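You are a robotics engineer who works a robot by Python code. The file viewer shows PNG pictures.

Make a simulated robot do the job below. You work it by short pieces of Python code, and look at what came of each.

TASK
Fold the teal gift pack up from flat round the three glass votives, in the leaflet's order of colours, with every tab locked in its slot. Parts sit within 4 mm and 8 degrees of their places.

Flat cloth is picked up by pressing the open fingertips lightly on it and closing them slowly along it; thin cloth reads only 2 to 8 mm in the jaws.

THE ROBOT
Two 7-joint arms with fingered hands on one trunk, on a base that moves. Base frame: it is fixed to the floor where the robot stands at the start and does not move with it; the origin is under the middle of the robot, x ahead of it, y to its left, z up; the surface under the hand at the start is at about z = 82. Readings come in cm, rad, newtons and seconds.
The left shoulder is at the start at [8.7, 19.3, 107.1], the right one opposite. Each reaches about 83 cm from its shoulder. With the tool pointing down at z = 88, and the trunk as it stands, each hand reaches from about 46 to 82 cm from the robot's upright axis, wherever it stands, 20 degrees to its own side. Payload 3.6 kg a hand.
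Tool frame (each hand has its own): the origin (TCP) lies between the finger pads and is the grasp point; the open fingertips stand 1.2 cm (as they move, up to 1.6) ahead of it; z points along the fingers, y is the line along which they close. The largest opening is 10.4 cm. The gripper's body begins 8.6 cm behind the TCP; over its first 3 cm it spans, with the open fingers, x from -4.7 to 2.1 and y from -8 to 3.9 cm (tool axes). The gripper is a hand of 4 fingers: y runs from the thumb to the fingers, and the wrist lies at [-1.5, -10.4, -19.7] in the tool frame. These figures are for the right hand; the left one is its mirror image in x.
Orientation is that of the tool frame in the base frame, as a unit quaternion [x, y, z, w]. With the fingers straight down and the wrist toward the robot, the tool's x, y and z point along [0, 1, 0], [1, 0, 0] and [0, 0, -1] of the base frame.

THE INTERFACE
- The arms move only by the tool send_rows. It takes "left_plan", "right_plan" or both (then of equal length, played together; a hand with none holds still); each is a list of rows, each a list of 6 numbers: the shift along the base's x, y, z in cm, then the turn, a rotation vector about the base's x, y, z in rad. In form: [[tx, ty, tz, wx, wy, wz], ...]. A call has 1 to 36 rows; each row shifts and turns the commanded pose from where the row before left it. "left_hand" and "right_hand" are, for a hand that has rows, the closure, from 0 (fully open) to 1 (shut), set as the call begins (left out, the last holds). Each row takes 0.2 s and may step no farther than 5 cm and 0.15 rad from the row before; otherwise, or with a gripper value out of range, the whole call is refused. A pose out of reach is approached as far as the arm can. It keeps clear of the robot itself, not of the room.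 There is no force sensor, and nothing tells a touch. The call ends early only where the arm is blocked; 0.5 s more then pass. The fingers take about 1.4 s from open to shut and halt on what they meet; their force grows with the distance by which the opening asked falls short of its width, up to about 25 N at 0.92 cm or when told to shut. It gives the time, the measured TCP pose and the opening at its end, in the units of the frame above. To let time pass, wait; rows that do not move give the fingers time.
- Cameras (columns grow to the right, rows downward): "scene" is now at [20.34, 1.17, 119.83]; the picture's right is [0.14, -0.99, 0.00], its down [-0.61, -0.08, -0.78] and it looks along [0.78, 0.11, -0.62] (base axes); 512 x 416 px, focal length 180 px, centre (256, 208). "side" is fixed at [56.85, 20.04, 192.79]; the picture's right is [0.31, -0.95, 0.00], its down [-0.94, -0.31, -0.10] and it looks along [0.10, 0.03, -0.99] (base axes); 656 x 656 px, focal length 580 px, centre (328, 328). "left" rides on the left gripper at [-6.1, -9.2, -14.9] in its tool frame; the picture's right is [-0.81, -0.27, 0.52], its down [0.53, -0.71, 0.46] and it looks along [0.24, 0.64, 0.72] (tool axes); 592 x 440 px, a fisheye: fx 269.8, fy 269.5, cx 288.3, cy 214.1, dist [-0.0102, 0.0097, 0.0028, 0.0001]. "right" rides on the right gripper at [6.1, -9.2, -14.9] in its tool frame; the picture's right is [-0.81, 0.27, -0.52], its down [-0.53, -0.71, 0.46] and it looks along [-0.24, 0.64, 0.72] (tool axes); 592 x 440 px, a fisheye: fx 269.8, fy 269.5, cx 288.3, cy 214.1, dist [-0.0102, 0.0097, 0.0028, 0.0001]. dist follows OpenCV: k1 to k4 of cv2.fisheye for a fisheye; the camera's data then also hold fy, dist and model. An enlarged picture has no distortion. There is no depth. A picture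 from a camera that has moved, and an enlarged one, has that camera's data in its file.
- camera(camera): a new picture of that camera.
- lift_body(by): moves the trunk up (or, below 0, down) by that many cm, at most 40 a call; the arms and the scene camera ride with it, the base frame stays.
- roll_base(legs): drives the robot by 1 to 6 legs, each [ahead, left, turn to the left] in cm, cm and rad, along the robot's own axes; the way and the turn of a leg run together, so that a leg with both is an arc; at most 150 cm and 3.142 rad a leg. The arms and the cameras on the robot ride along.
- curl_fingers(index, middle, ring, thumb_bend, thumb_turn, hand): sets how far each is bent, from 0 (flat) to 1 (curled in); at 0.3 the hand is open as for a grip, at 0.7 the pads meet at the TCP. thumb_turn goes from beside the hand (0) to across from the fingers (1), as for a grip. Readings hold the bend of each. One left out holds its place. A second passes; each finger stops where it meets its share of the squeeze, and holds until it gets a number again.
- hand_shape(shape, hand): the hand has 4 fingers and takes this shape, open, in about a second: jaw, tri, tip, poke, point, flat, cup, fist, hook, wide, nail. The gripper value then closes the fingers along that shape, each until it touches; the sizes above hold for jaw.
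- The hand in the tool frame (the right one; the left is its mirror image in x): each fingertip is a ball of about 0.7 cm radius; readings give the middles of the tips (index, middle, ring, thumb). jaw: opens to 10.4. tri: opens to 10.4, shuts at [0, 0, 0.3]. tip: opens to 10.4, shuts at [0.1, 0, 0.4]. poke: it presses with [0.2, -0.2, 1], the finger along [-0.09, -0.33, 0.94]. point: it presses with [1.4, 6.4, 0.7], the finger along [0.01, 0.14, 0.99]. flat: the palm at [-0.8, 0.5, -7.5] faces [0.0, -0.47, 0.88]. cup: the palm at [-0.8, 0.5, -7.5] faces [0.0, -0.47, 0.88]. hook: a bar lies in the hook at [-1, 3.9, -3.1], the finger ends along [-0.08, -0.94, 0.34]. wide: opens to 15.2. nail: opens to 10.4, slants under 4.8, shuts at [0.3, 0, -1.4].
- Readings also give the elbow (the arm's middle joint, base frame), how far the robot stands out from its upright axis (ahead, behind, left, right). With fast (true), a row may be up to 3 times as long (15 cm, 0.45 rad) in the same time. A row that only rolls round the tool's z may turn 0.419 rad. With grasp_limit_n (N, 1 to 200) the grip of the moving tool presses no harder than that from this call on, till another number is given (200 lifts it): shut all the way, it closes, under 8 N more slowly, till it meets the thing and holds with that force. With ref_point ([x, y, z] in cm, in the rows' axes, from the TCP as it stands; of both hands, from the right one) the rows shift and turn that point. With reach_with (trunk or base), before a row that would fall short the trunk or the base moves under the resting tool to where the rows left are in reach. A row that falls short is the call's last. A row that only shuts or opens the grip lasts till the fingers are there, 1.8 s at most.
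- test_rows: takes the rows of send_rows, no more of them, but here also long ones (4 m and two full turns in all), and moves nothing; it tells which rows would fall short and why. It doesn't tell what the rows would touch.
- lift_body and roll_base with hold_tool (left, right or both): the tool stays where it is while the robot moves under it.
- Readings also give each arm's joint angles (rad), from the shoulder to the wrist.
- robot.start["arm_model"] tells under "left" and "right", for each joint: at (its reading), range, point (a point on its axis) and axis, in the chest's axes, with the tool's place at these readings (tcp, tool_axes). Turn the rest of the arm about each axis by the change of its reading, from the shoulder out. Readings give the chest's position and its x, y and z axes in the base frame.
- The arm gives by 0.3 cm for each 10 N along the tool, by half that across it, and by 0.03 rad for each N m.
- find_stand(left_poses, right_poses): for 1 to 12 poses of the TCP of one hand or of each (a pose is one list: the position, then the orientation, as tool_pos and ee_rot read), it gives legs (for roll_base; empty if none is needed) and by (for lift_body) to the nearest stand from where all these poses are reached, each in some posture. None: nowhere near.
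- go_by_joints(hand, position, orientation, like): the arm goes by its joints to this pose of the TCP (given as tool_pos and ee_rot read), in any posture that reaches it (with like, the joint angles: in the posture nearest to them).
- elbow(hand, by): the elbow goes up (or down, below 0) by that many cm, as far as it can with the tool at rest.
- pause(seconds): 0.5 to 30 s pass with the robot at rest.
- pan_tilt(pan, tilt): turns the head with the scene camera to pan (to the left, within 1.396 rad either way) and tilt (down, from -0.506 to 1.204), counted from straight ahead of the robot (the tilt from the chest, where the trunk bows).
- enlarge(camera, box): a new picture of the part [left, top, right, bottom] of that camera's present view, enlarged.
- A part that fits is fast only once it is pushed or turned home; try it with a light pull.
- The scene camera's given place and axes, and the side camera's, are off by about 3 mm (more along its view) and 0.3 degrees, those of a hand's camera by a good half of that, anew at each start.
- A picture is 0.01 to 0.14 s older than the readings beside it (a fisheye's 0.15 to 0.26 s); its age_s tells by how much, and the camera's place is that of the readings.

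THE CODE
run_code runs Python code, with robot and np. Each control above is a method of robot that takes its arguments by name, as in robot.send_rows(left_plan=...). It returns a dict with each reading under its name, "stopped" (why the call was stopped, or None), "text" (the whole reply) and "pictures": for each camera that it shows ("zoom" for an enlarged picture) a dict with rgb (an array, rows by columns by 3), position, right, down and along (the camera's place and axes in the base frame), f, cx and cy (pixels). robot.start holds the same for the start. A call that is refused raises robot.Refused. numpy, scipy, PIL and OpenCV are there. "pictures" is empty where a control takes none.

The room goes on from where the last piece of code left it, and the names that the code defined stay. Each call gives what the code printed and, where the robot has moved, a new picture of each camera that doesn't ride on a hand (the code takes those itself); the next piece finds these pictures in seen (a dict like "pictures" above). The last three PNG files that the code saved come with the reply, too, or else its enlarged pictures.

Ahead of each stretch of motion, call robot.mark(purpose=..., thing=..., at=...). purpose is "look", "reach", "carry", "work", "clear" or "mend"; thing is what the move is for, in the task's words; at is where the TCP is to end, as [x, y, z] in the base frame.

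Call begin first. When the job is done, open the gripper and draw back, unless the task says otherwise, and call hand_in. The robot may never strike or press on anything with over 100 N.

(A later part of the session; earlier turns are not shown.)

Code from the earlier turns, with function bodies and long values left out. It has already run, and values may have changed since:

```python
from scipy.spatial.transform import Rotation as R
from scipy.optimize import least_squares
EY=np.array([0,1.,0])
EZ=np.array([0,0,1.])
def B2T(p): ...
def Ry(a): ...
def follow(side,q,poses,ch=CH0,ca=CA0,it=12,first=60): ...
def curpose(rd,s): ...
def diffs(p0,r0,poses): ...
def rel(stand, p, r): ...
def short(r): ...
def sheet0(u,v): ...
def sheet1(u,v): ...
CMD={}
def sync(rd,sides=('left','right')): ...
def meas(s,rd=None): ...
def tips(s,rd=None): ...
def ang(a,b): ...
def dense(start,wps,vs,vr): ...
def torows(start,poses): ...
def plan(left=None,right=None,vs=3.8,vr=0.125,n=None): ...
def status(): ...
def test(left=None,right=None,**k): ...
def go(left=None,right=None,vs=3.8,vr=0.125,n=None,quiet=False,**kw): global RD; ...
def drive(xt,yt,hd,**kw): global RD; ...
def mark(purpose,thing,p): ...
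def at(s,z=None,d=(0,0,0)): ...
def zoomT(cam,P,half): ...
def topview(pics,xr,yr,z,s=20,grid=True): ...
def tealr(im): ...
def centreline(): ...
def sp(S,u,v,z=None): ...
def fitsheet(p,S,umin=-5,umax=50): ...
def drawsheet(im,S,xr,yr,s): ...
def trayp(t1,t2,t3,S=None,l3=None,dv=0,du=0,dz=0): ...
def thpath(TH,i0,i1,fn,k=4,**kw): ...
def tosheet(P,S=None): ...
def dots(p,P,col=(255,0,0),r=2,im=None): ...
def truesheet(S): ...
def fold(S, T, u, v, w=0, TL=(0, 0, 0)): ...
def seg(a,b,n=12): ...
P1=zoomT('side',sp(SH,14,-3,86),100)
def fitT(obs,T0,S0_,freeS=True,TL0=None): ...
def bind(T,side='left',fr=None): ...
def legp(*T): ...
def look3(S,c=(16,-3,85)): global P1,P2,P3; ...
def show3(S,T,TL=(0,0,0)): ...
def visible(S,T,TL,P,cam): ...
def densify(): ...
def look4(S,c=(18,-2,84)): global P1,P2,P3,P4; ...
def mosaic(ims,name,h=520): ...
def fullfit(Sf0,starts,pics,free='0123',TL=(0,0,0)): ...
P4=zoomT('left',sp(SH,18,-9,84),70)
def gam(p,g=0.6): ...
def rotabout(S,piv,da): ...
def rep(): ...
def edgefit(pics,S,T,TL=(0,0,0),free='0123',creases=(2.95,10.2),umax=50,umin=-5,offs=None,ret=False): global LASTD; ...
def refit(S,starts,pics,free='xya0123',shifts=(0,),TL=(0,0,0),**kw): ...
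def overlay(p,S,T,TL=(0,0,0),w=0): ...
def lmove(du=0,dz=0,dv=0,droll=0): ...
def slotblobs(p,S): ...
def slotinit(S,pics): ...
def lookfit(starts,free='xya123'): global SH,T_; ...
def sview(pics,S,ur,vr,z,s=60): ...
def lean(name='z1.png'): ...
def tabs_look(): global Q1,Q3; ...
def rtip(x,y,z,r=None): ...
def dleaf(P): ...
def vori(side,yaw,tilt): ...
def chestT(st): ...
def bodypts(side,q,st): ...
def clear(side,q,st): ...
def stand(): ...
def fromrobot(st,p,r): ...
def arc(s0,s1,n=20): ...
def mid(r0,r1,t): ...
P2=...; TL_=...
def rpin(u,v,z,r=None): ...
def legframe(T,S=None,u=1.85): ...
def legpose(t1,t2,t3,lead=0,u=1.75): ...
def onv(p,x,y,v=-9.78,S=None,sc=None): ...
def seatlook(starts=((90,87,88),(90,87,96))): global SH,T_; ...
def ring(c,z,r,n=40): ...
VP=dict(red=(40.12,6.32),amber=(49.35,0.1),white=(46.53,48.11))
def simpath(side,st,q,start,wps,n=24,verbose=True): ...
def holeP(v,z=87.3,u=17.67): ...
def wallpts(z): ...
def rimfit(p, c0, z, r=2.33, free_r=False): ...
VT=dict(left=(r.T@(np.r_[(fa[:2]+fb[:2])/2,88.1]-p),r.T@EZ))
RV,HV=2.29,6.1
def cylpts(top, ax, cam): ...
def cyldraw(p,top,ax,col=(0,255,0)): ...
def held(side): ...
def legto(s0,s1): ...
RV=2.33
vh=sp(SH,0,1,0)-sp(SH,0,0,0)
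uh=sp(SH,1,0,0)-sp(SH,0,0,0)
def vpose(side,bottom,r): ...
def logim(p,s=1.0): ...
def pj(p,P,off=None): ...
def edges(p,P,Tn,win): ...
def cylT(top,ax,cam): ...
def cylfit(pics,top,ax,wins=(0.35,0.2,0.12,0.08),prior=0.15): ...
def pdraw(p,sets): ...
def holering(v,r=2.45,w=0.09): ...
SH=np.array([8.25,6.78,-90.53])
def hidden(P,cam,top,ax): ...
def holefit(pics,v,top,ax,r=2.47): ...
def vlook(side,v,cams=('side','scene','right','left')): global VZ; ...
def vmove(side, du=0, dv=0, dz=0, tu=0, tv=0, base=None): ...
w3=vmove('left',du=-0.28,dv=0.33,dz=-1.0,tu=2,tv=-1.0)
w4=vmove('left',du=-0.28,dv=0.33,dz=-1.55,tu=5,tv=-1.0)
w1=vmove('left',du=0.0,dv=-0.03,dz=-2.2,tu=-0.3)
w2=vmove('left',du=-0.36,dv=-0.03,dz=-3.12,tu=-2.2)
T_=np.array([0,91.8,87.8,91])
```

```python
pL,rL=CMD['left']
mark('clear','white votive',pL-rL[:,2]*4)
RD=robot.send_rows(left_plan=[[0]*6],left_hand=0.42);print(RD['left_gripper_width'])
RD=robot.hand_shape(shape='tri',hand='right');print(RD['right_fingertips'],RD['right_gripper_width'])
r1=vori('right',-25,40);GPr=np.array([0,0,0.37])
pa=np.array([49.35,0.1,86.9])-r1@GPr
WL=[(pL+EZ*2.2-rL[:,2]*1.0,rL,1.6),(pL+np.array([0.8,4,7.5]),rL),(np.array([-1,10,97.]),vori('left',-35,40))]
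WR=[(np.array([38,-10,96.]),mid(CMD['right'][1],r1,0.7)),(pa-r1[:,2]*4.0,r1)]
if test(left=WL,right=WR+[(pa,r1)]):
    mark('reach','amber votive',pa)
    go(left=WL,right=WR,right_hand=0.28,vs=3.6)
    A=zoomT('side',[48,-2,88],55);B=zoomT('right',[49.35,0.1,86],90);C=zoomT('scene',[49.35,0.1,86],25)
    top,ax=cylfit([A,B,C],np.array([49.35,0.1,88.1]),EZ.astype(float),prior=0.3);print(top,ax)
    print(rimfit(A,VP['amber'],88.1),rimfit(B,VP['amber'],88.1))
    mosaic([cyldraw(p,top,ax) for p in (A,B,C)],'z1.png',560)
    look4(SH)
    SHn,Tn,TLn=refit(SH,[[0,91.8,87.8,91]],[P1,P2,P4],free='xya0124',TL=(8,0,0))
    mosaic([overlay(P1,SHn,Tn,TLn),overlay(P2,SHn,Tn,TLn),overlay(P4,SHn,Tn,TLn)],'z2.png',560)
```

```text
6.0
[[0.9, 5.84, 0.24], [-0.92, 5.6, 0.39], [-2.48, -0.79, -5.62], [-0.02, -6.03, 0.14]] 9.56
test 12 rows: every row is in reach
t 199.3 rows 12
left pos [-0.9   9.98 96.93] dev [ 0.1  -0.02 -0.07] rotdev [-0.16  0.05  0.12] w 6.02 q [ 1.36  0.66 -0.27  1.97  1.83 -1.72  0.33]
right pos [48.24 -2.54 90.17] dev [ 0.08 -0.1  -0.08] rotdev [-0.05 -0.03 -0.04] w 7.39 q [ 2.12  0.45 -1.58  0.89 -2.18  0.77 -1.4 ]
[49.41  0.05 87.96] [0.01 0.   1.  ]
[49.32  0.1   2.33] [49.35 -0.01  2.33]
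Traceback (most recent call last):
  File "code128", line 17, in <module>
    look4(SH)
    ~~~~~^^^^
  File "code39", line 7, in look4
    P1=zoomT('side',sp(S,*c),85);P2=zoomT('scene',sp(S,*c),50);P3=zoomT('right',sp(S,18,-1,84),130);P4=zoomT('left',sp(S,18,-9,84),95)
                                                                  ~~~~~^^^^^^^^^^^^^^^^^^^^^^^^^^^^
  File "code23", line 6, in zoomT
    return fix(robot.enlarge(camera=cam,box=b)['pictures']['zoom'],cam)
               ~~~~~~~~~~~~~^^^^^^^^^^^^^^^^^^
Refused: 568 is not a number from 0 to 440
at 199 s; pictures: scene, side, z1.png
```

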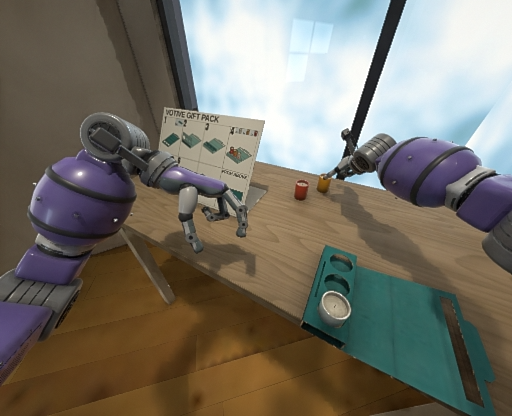

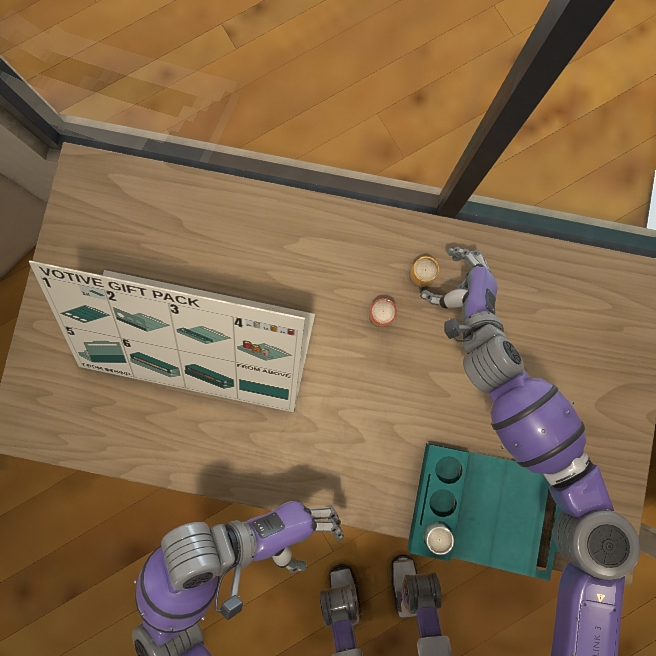

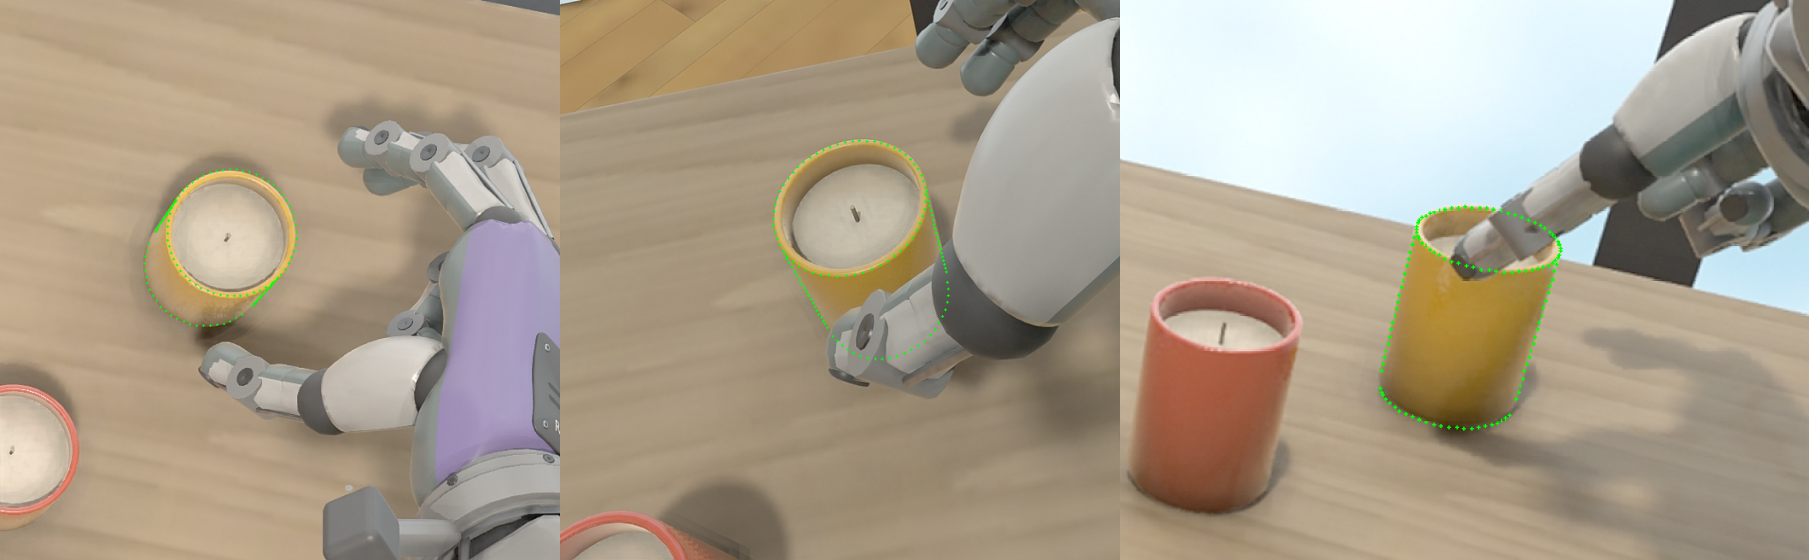

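```python
def trayfit(cams=('side','scene','left'),free='xya0124',TL=(8,0,0),name='z2.png'):
    global SH,T_,TL_,vh,uh
    half=dict(side=85,scene=80,left=85,right=85)
    G=[zoomT(c,sp(SH,19,-0.5,84),half[c]) for c in cams]
    SH,T_,TL_=refit(SH,[list(T_)],G,free=free,TL=TL)
    vh=sp(SH,0,1,0)-sp(SH,0,0,0);uh=sp(SH,1,0,0)-sp(SH,0,0,0)
    mosaic([overlay(p,SH,T_,TL_) for p in G],name,560);return G
G=trayfit()
pa=np.array([49.38,0.05,87.0])-r1@GPr
go(right=[(pa,r1,1.6)],quiet=True)
RD=robot.send_rows(right_plan=[[0]*6],right_hand=1.0,grasp_limit_n=14);status();print(tips('right'))
A=zoomT('side',[48.5,-1,88],45);B=zoomT('right',[49.35,0.1,86],80);C=zoomT('scene',[49.35,0.1,86],25)
top,ax=cylfit([A,B,C],np.array([49.38,0.05,88.05]),EZ.astype(float),prior=0.3);print(top,ax)
p,r=meas('right');VT['right']=(r.T@(top-p),r.T@ax);zgrasp=p[2];print(VT['right'])
mosaic([cyldraw(p,top,ax) for p in (A,B,C)],'z1.png',560)
```

```text
[  8.18   6.72 -90.08] [ 0.71 90.62 89.   91.  ] 271.3 [7.88 0.   0.  ] 0.854
left pos [-0.89  9.97 96.92] dev [ 0.11 -0.03 -0.08] rotdev [-0.03  0.11  0.18] w 6.02 q [ 1.36  0.66 -0.27  1.97  1.83 -1.72  0.33]
right pos [49.32 -0.16 87.33] dev [0.04 0.01 0.05] rotdev [-0.04  0.02 -0.19] w 4.25 q [ 2.07  0.31 -1.58  0.66 -2.15  0.68 -1.48]
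[[51.88 -0.48 87.58]
 [51.5  -1.64 86.61]
 [46.3  -4.91 90.07]
 [46.55  1.33 87.05]]
[49.26  0.12 87.96] [-0.    0.01  1.  ]
(array([ 0.58, -0.18, -0.34]), array([ 0.65, -0.  , -0.76]))
at 202 s; pictures: scene, side, z2.png, z1.png
```

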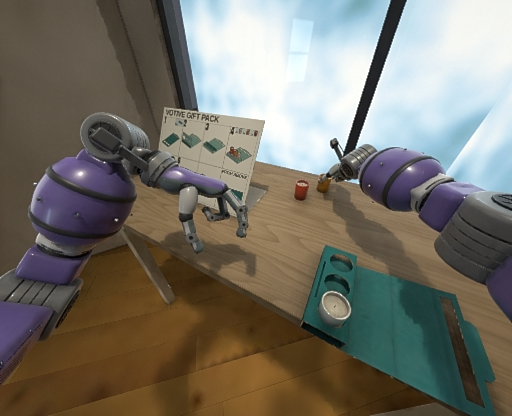

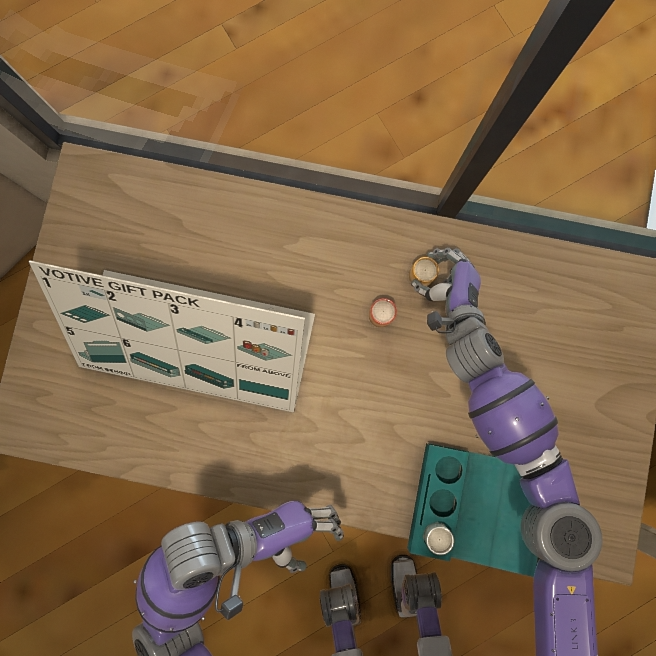

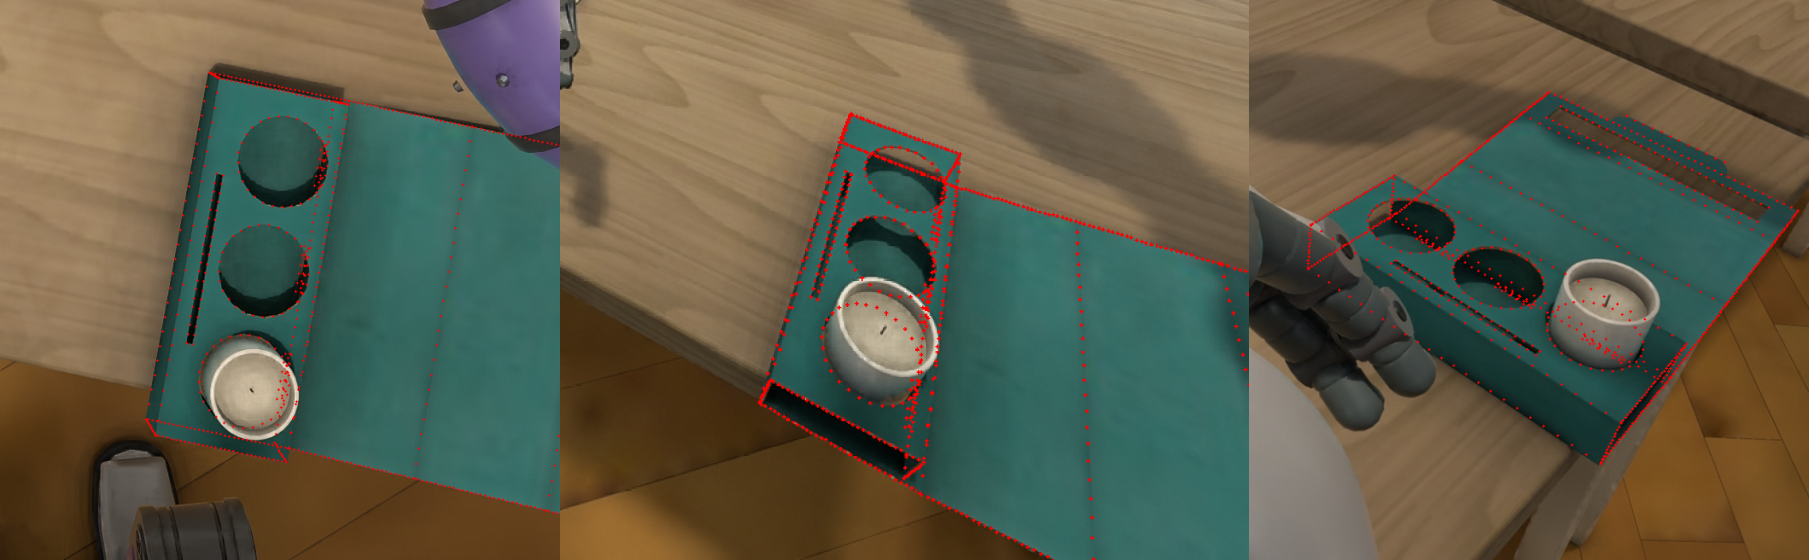

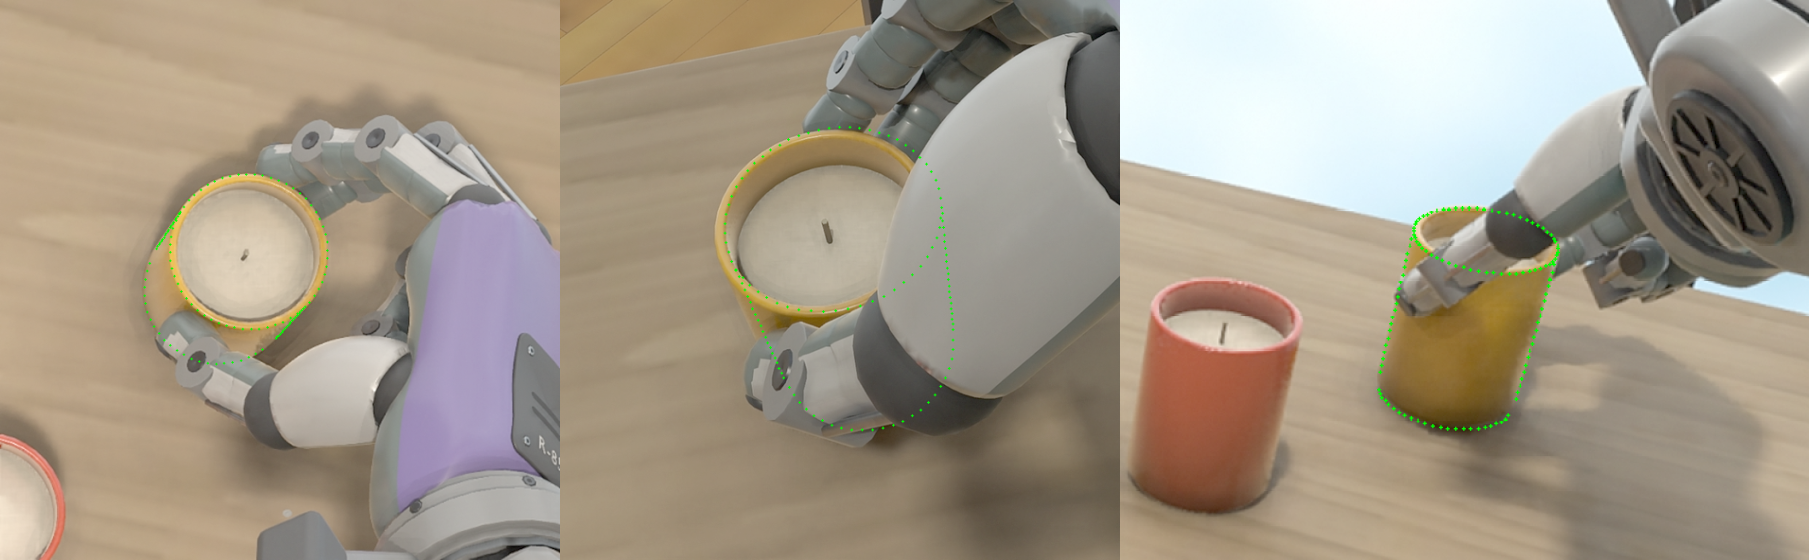

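```python
T_[0]=0.3
def leanR(tu,tv=0): return R.from_rotvec(np.radians(vh*tu-uh*tv)).as_matrix()
def carry(v,yaw=45):
    rp=leanR(-6)@vori('right',yaw,40)
    HC=fold(SH,T_,[5.98],[v],-0.09)[0]
    hov=vpose('right',np.r_[HC[:2],86.25]+uh*0.28,rp);p0,r0=CMD['right']
    W=[(p0+np.array([-0.3,-0.2,3.0]),r0,1.8),(p0*0.75+hov[0]*0.25+EZ*6.5-EY*1.5,mid(r0,rp,0.25)),(hov[0]+np.array([4,0.3,3.8]),mid(r0,rp,0.92)),hov+(1.7,)]
    return W
W=carry(0)
if test(right=W):
    mark('carry','amber votive into the middle hole of the teal gift pack',vpose('right',sp(SH,17.65,0,82.2),vori('right',45,40))[0])
    go(right=W,vs=4.0)
    bt,ax,hc=vlook('right',0,cams=('side','scene','left','right'))
```

```text
test 17 rows: every row is in reach
t 206.0 rows 16
left pos [-0.89  9.97 96.93] dev [ 0.11 -0.03 -0.07] rotdev [0.02 0.01 0.2 ] w 6.02 q [ 1.36  0.66 -0.28  1.97  1.83 -1.71  0.33]
right pos [  8.33 -10.63  91.74] dev [-0.08  0.01  0.05] rotdev [-0.15  0.3   0.07] w 3.9 q [ 2.14  1.32 -1.54  2.23 -1.34  0.81 -2.52]
hole shift [-0.21  0.02  0.26] [24, 27, 12]
bottom [17.85 -0.05 86.54] hole [17.6  -0.21 85.65] tilt u,v [-5.48 -0.49] VT [ 0.71 -0.2  -0.54]
at 206 s; pictures: scene, side, z1.png, z2.png
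```

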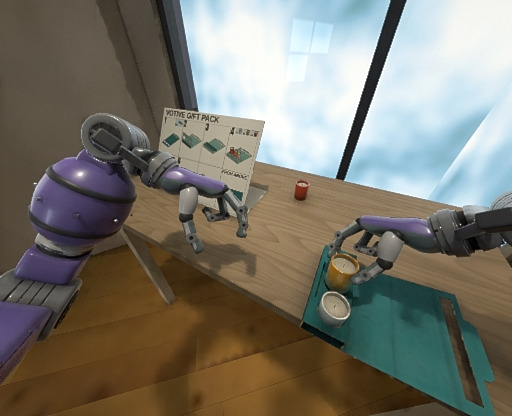

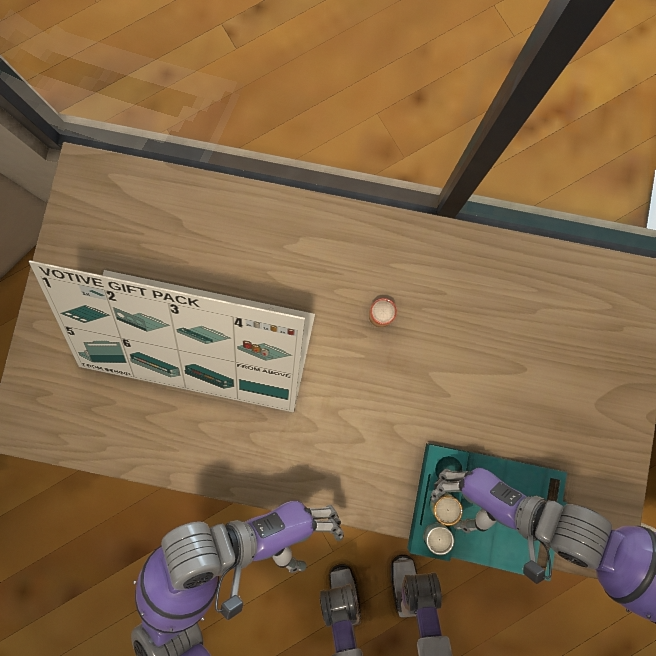

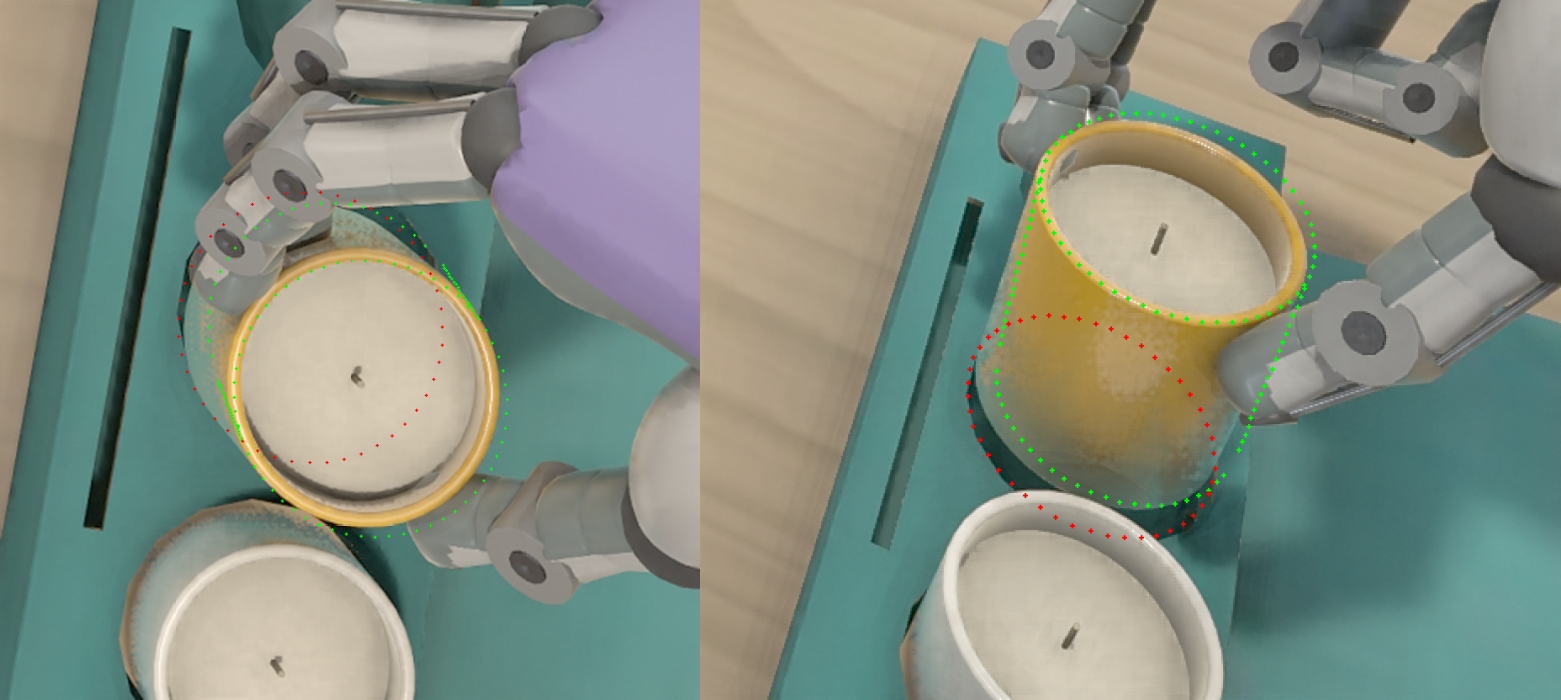

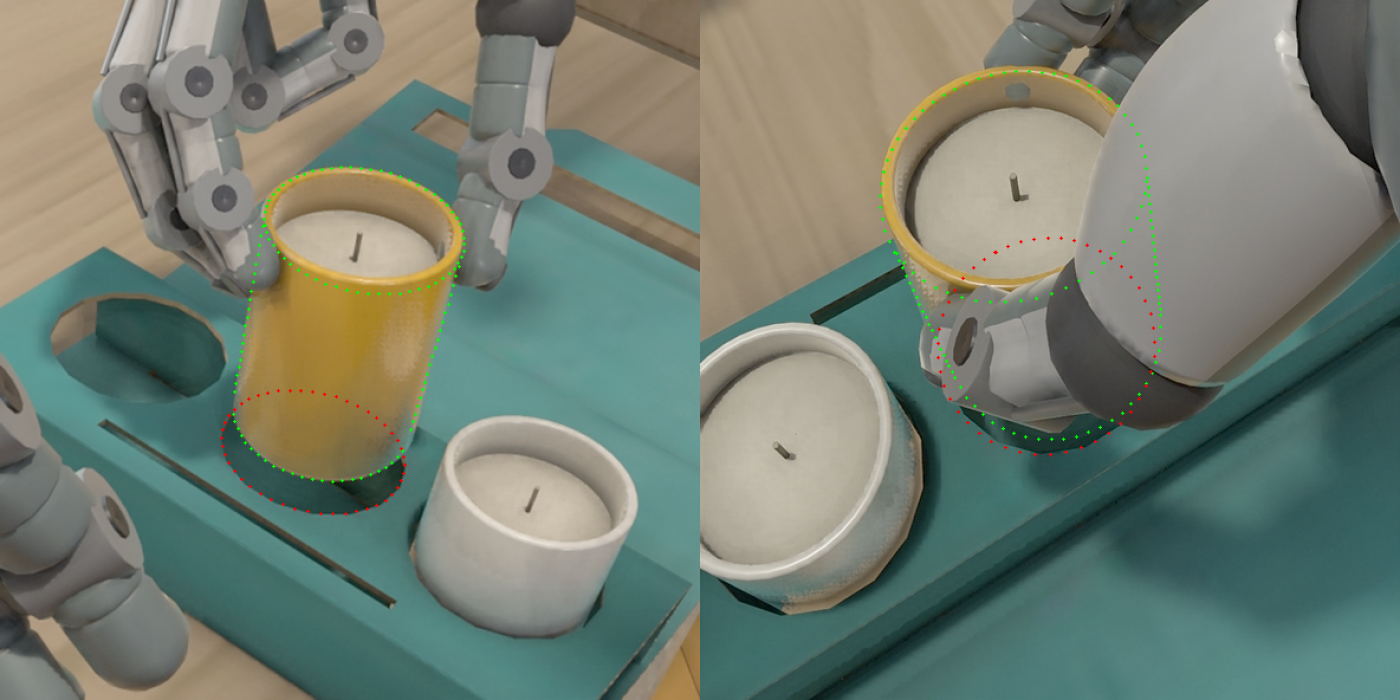

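```python
def cylscore(pics,top,ax):
    s=0
    for p in pics:
        P,Tn,K=cylT(top,ax,B2T(p['position']));ok,q,n,sc,w=edges(p,P,Tn,0.14);d=((pj(p,P)-q)*n).sum(1)/sc
        s+=(w*np.exp(-0.5*(d/0.06)**2))[ok].sum()
    return s
rng=np.random.default_rng(0)
def cylfit2(pics,top,ax,n=14):
    out=[]
    for i in range(n):
        t0=top+(rng.normal(size=3)*[0.15,0.15,0.1] if i else 0);a0=ax+(rng.normal(size=3)*0.03 if i else 0);a0=a0/np.linalg.norm(a0)
        t,a=cylfit(pics,t0,a0,wins=(0.3,0.18,0.12),prior=0.1);out.append((cylscore(pics,t,a),t,a))
    out.sort(key=lambda o:-o[0])
    for s,t,a in out[:3]: print('  ',round(s,1),tosheet(t-HV*a)[0],np.degrees([a@uh,a@vh]))
    return out[0][1:]
OFF={c:p['_off'] for c,p in zip(('side','scene','left'),G)};print(OFF)
def vlook(side,v,cams=('side','scene','left'),VT0=None):
    global VZ
    if VT0 is not None: VT[side]=VT0
    top,ax=held(side);bt=top-HV*ax;hz=dict(side=36,scene=36,right=55,left=55);hz[side]=80
    VZ=[zoomT(c,bt+EZ*1.8,hz[c]) for c in cams]
    for c,p in zip(cams,VZ): p['_off']=OFF.get(c,np.zeros(3))
    top,ax=cylfit2(VZ,top,ax);bt=top-HV*ax
    p,r=meas(side);VT[side]=(r.T@(top-p),r.T@ax)
    x=holefit(VZ[1:],v,top,ax) if bt[2]>85 else np.zeros(3)
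    hc=fold(SH,T_,[5.98],[v],-0.09)[0]+x
    print('bottom',tosheet(bt)[0],'hole',tosheet(hc)[0],'tilt u,v',np.degrees([ax@uh,ax@vh]),'VT',VT[side][0])
    ims=[pdraw(p,[(cylpts(top,ax,B2T(p['position']))[0],(0,255,0)),(holering(v)+x,(255,0,0))]) for p in VZ]
    mosaic(ims,'z1.png',640)
    return bt,ax,hc
bt,ax,hc=vlook('right',0,VT0=(np.array([0.58,-0.1,-0.34]),np.array([0.65,0,-0.76])))
```

```text
{'side': array([ 0., -0., -0.]), 'scene': array([ 0.15,  0.05, -0.02]), 'left': array([ 0.08,  0.21, -0.16])}
   282.5 [17.45 -0.12 86.38] [-2.73  1.48]
   281.7 [17.45 -0.12 86.38] [-2.72  1.5 ]
   281.5 [17.45 -0.12 86.38] [-2.68  1.42]
hole shift [ 0.03 -0.01 -0.12] [21, 27]
bottom [17.45 -0.12 86.38] hole [17.63  0.03 85.27] tilt u,v [-2.73  1.48] VT [ 0.62 -0.02 -0.46]
at 206 s; pictures: none, as the robot has not moved
```

View z1.png

```text
The path z1.png is not an absolute path, it should start with `/`. Maybe you meant /z1.png?
```

```python
_mosaic=mosaic
def mosaic(ims,name,h=520):
    w=sum(np.asarray(i).shape[1]/np.asarray(i).shape[0] for i in ims);_mosaic(ims,name,int(min(h,1940/w)))
top,ax=held('right')
mosaic([pdraw(p,[(cylpts(top,ax,B2T(p['position']))[0],(0,255,0)),(holering(0),(255,0,0))]) for p in VZ],'z1.png',640)
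```

```text
at 206 s; pictures: z1.png
```

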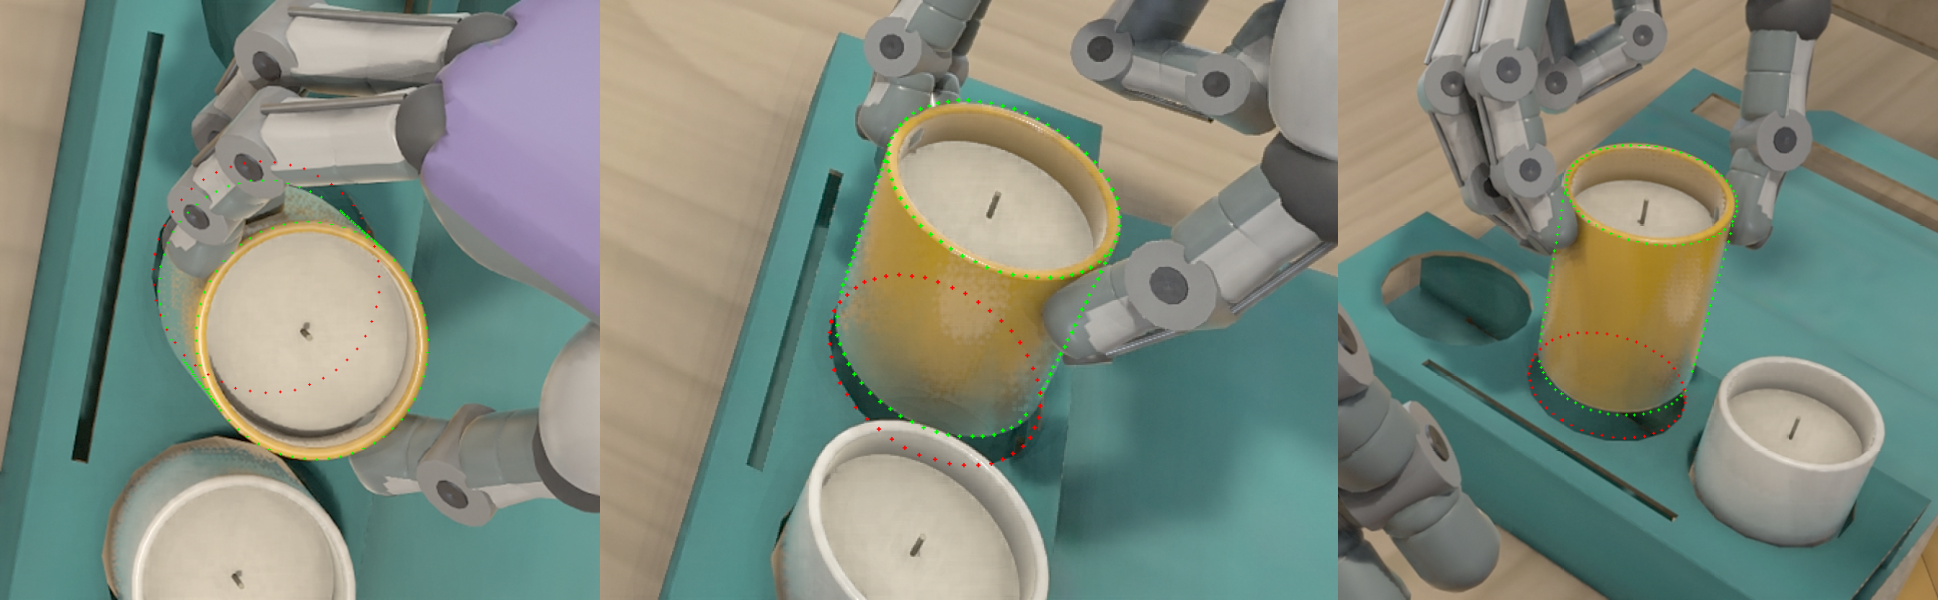

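```python
def dip(side,bt,ax,hc,zt=85.36):
    d=tosheet(hc)[0]-tosheet(bt)[0];tu0,tv0=np.degrees([ax@uh,ax@vh]);h=bt[2]-zt
    return [vmove(side,du=d[0]+0.25,dv=d[1],dz=-(h-0.45),tu=-5.5-tu0,tv=-tv0)+(0.4,),
            vmove(side,du=d[0]+0.22,dv=d[1],dz=-(h+0.0),tu=-5.5-tu0,tv=-tv0)+(0.35,),
            vmove(side,du=d[0]+0.0,dv=d[1],dz=-(h+0.15),tu=-4-tu0,tv=-tv0)+(0.25,),
            vmove(side,du=d[0]+0.0,dv=d[1],dz=-(h+0.55),tu=-1-tu0,tv=-tv0)+(0.35,)]
W=dip('right',bt,ax,hc)
if test(right=W,vr=0.04):
    go(right=W,vr=0.04)
    bt,ax,hc=vlook('right',0)
```

```text
test 6 rows: every row is in reach
t 207.6 rows 6
left pos [-0.89  9.95 96.93] dev [ 0.11 -0.05 -0.07] rotdev [-0.13  0.06  0.21] w 6.02 q [ 1.36  0.66 -0.28  1.97  1.83 -1.71  0.33]
right pos [  8.41 -10.94  90.19] dev [-0.    0.03  0.07] rotdev [ 0.22 -0.21  0.05] w 3.92 q [ 2.09  1.35 -1.55  2.25 -1.38  0.72 -2.56]
   285.0 [17.65 -0.05 84.79] [-1.    0.52]
   283.6 [17.64 -0.08 84.79] [-0.89  0.84]
   283.4 [17.64 -0.07 84.79] [-0.89  0.82]
bottom [17.65 -0.05 84.79] hole [17.62 -0.   85.39] tilt u,v [-1.    0.52] VT [ 0.62 -0.11 -0.42]
at 208 s; pictures: scene, side, z1.png
```

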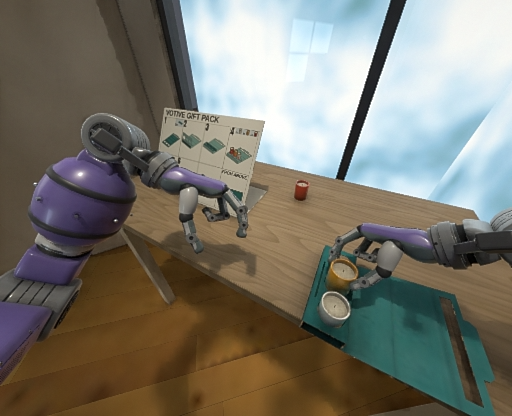

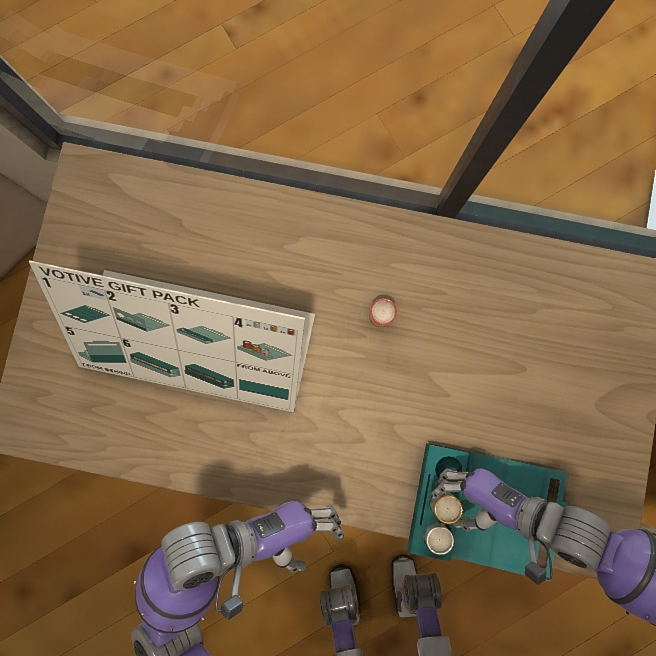

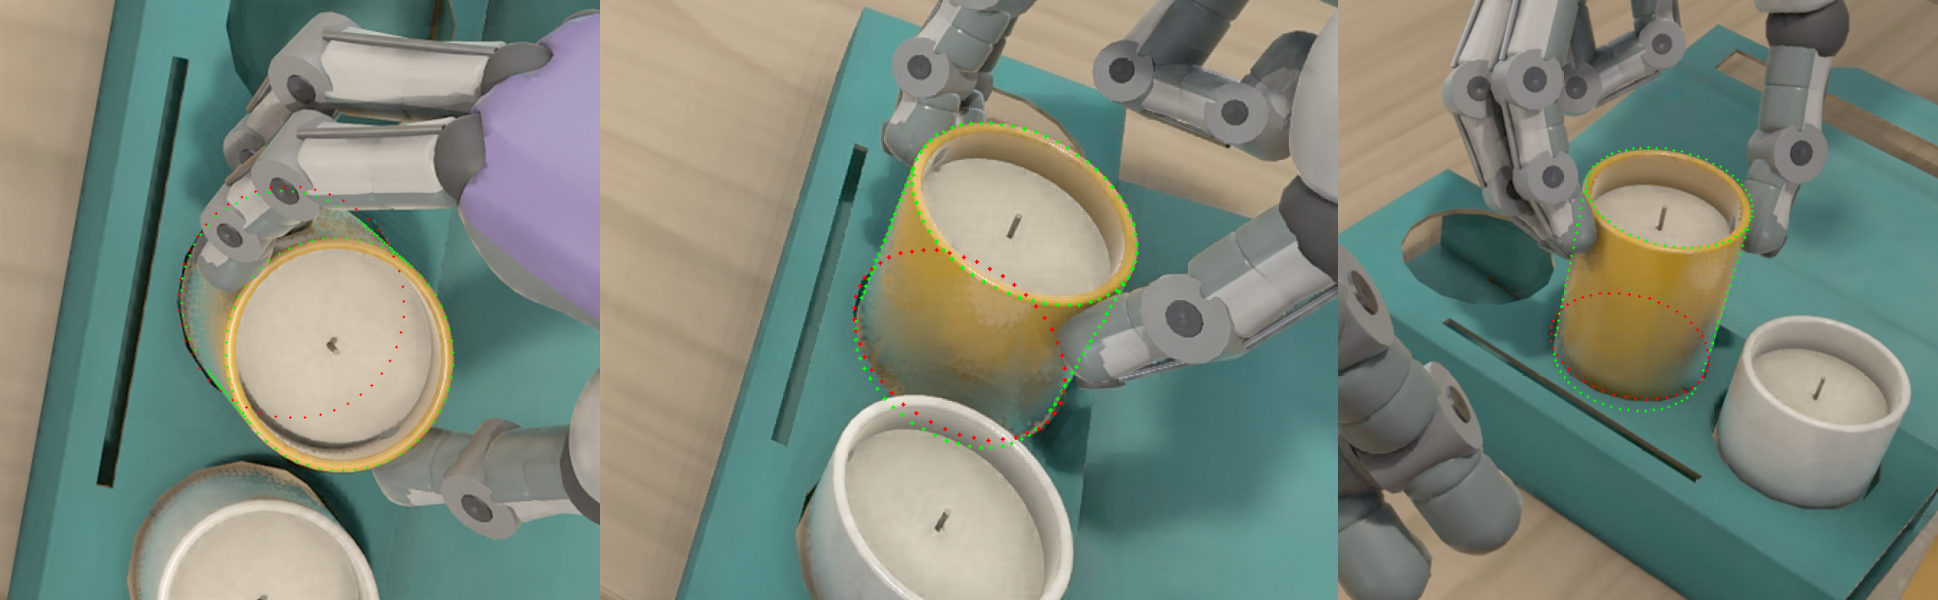

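```python
def lower(side,bt,ax,v):
    d=np.array([17.62,v,82.2])-tosheet(bt)[0];tu0,tv0=np.degrees([ax@uh,ax@vh])
    return [vmove(side,du=d[0],dv=d[1],dz=d[2]+0.5,tu=-tu0,tv=-tv0)+(1.0,),vmove(side,du=d[0],dv=d[1],dz=d[2]-0.06,tu=-tu0,tv=-tv0)+(0.4,)]
W=lower('right',bt,ax,0)
if test(right=W):
    go(right=W)
    bt,ax,hc=vlook('right',0)
    if bt[2]<82.35:
        pR,rR=CMD['right']
        mark('clear','amber votive',pR+EZ*4)
        RD=robot.send_rows(right_plan=[[0]*6],right_hand=0.44);print(RD['right_gripper_width'])
        r1=vori('right',-10,40);pa=np.array([40.12,6.32,87.0])-r1@GPr
        W=[(pR+EZ*2.4-rR[:,2]*0.5,rR,1.6),(pR+np.array([5,0.5,6.0]),mid(rR,r1,0.15)),(np.array([30,0.5,93.]),mid(rR,r1,0.85)),(pa-r1[:,2]*4.0,r1)]
        simpath('right',stand(),np.array(RD['right_joint angles']),CMD['right'],W+[(pa,r1)])
        if test(right=W+[(pa,r1)]):
            mark('reach','red votive',pa)
            go(right=W[:1],quiet=True)
            go(right=W[1:],right_hand=0.28,vs=4.0)
            G=trayfit();OFF={c:p['_off'] for c,p in zip(('side','scene','left'),G)}
            A=zoomT('side',[39,4,88],50);B=zoomT('right',[40.12,6.32,86],90);C=zoomT('scene',[40.12,6.32,86],25)
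            top,ax=cylfit([A,B,C],np.array([40.12,6.32,88.05]),EZ.astype(float),prior=0.3);print(top,ax)
            mosaic([cyldraw(p,top,ax) for p in (A,B,C)],'z3.png',560)
```

```text
test 5 rows: every row is in reach
t 208.7 rows 5
left pos [-0.9   9.96 96.93] dev [ 0.1  -0.04 -0.07] rotdev [ 0.03 -0.03  0.14] w 6.02 q [ 1.36  0.66 -0.28  1.97  1.83 -1.71  0.33]
right pos [  8.35 -10.85  87.55] dev [-0.06  0.18  0.08] rotdev [-0.09  0.09  0.06] w 3.92 q [ 2.02  1.36 -1.58  2.24 -1.42  0.65 -2.6 ]
   256.6 [17.65 -0.06 82.28] [-0.56 -0.21]
   256.4 [17.62 -0.06 82.28] [-0.28 -0.2 ]
   256.2 [17.61 -0.04 82.28] [-0.19 -0.35]
bottom [17.65 -0.06 82.28] hole [17.62 -0.   85.39] tilt u,v [-0.56 -0.21] VT [ 0.63 -0.22 -0.56]
5.81
rows 12 err 0.0 0.0 clear [28.2 28.7 28.8 27.4 25.2 22.3 19.2 16.5 14.9 15.2 16.5 14.8] end 13.2 10 marg 0.25 q [ 2.06  0.46 -1.57  1.16 -2.26  0.75 -1.37] elbow [ 11. -29. 104.]
test 14 rows: every row is in reach
t 213.8 rows 11
left pos [-0.9   9.97 96.94] dev [ 0.1  -0.03 -0.06] rotdev [-0.02 -0.17  0.19] w 6.02 q [ 1.38  0.66 -0.28  1.97  1.84 -1.72  0.34]
right pos [39.51  3.76 90.37] dev [-0.12  0.21  0.02] rotdev [-0.27  0.28  0.15] w 7.57 q [ 2.13  0.55 -1.57  1.26 -2.19  0.8  -1.41]
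   [  8.15   6.58 -90.02] [ 0.86 87.64 91.41 91.  ] 270.9 [7.83 0.   0.  ] 0.804
[40.15  6.29 87.99] [ 0.01 -0.01  1.  ]
at 214 s; pictures: scene, side, z1.png, z2.png, z3.png
```

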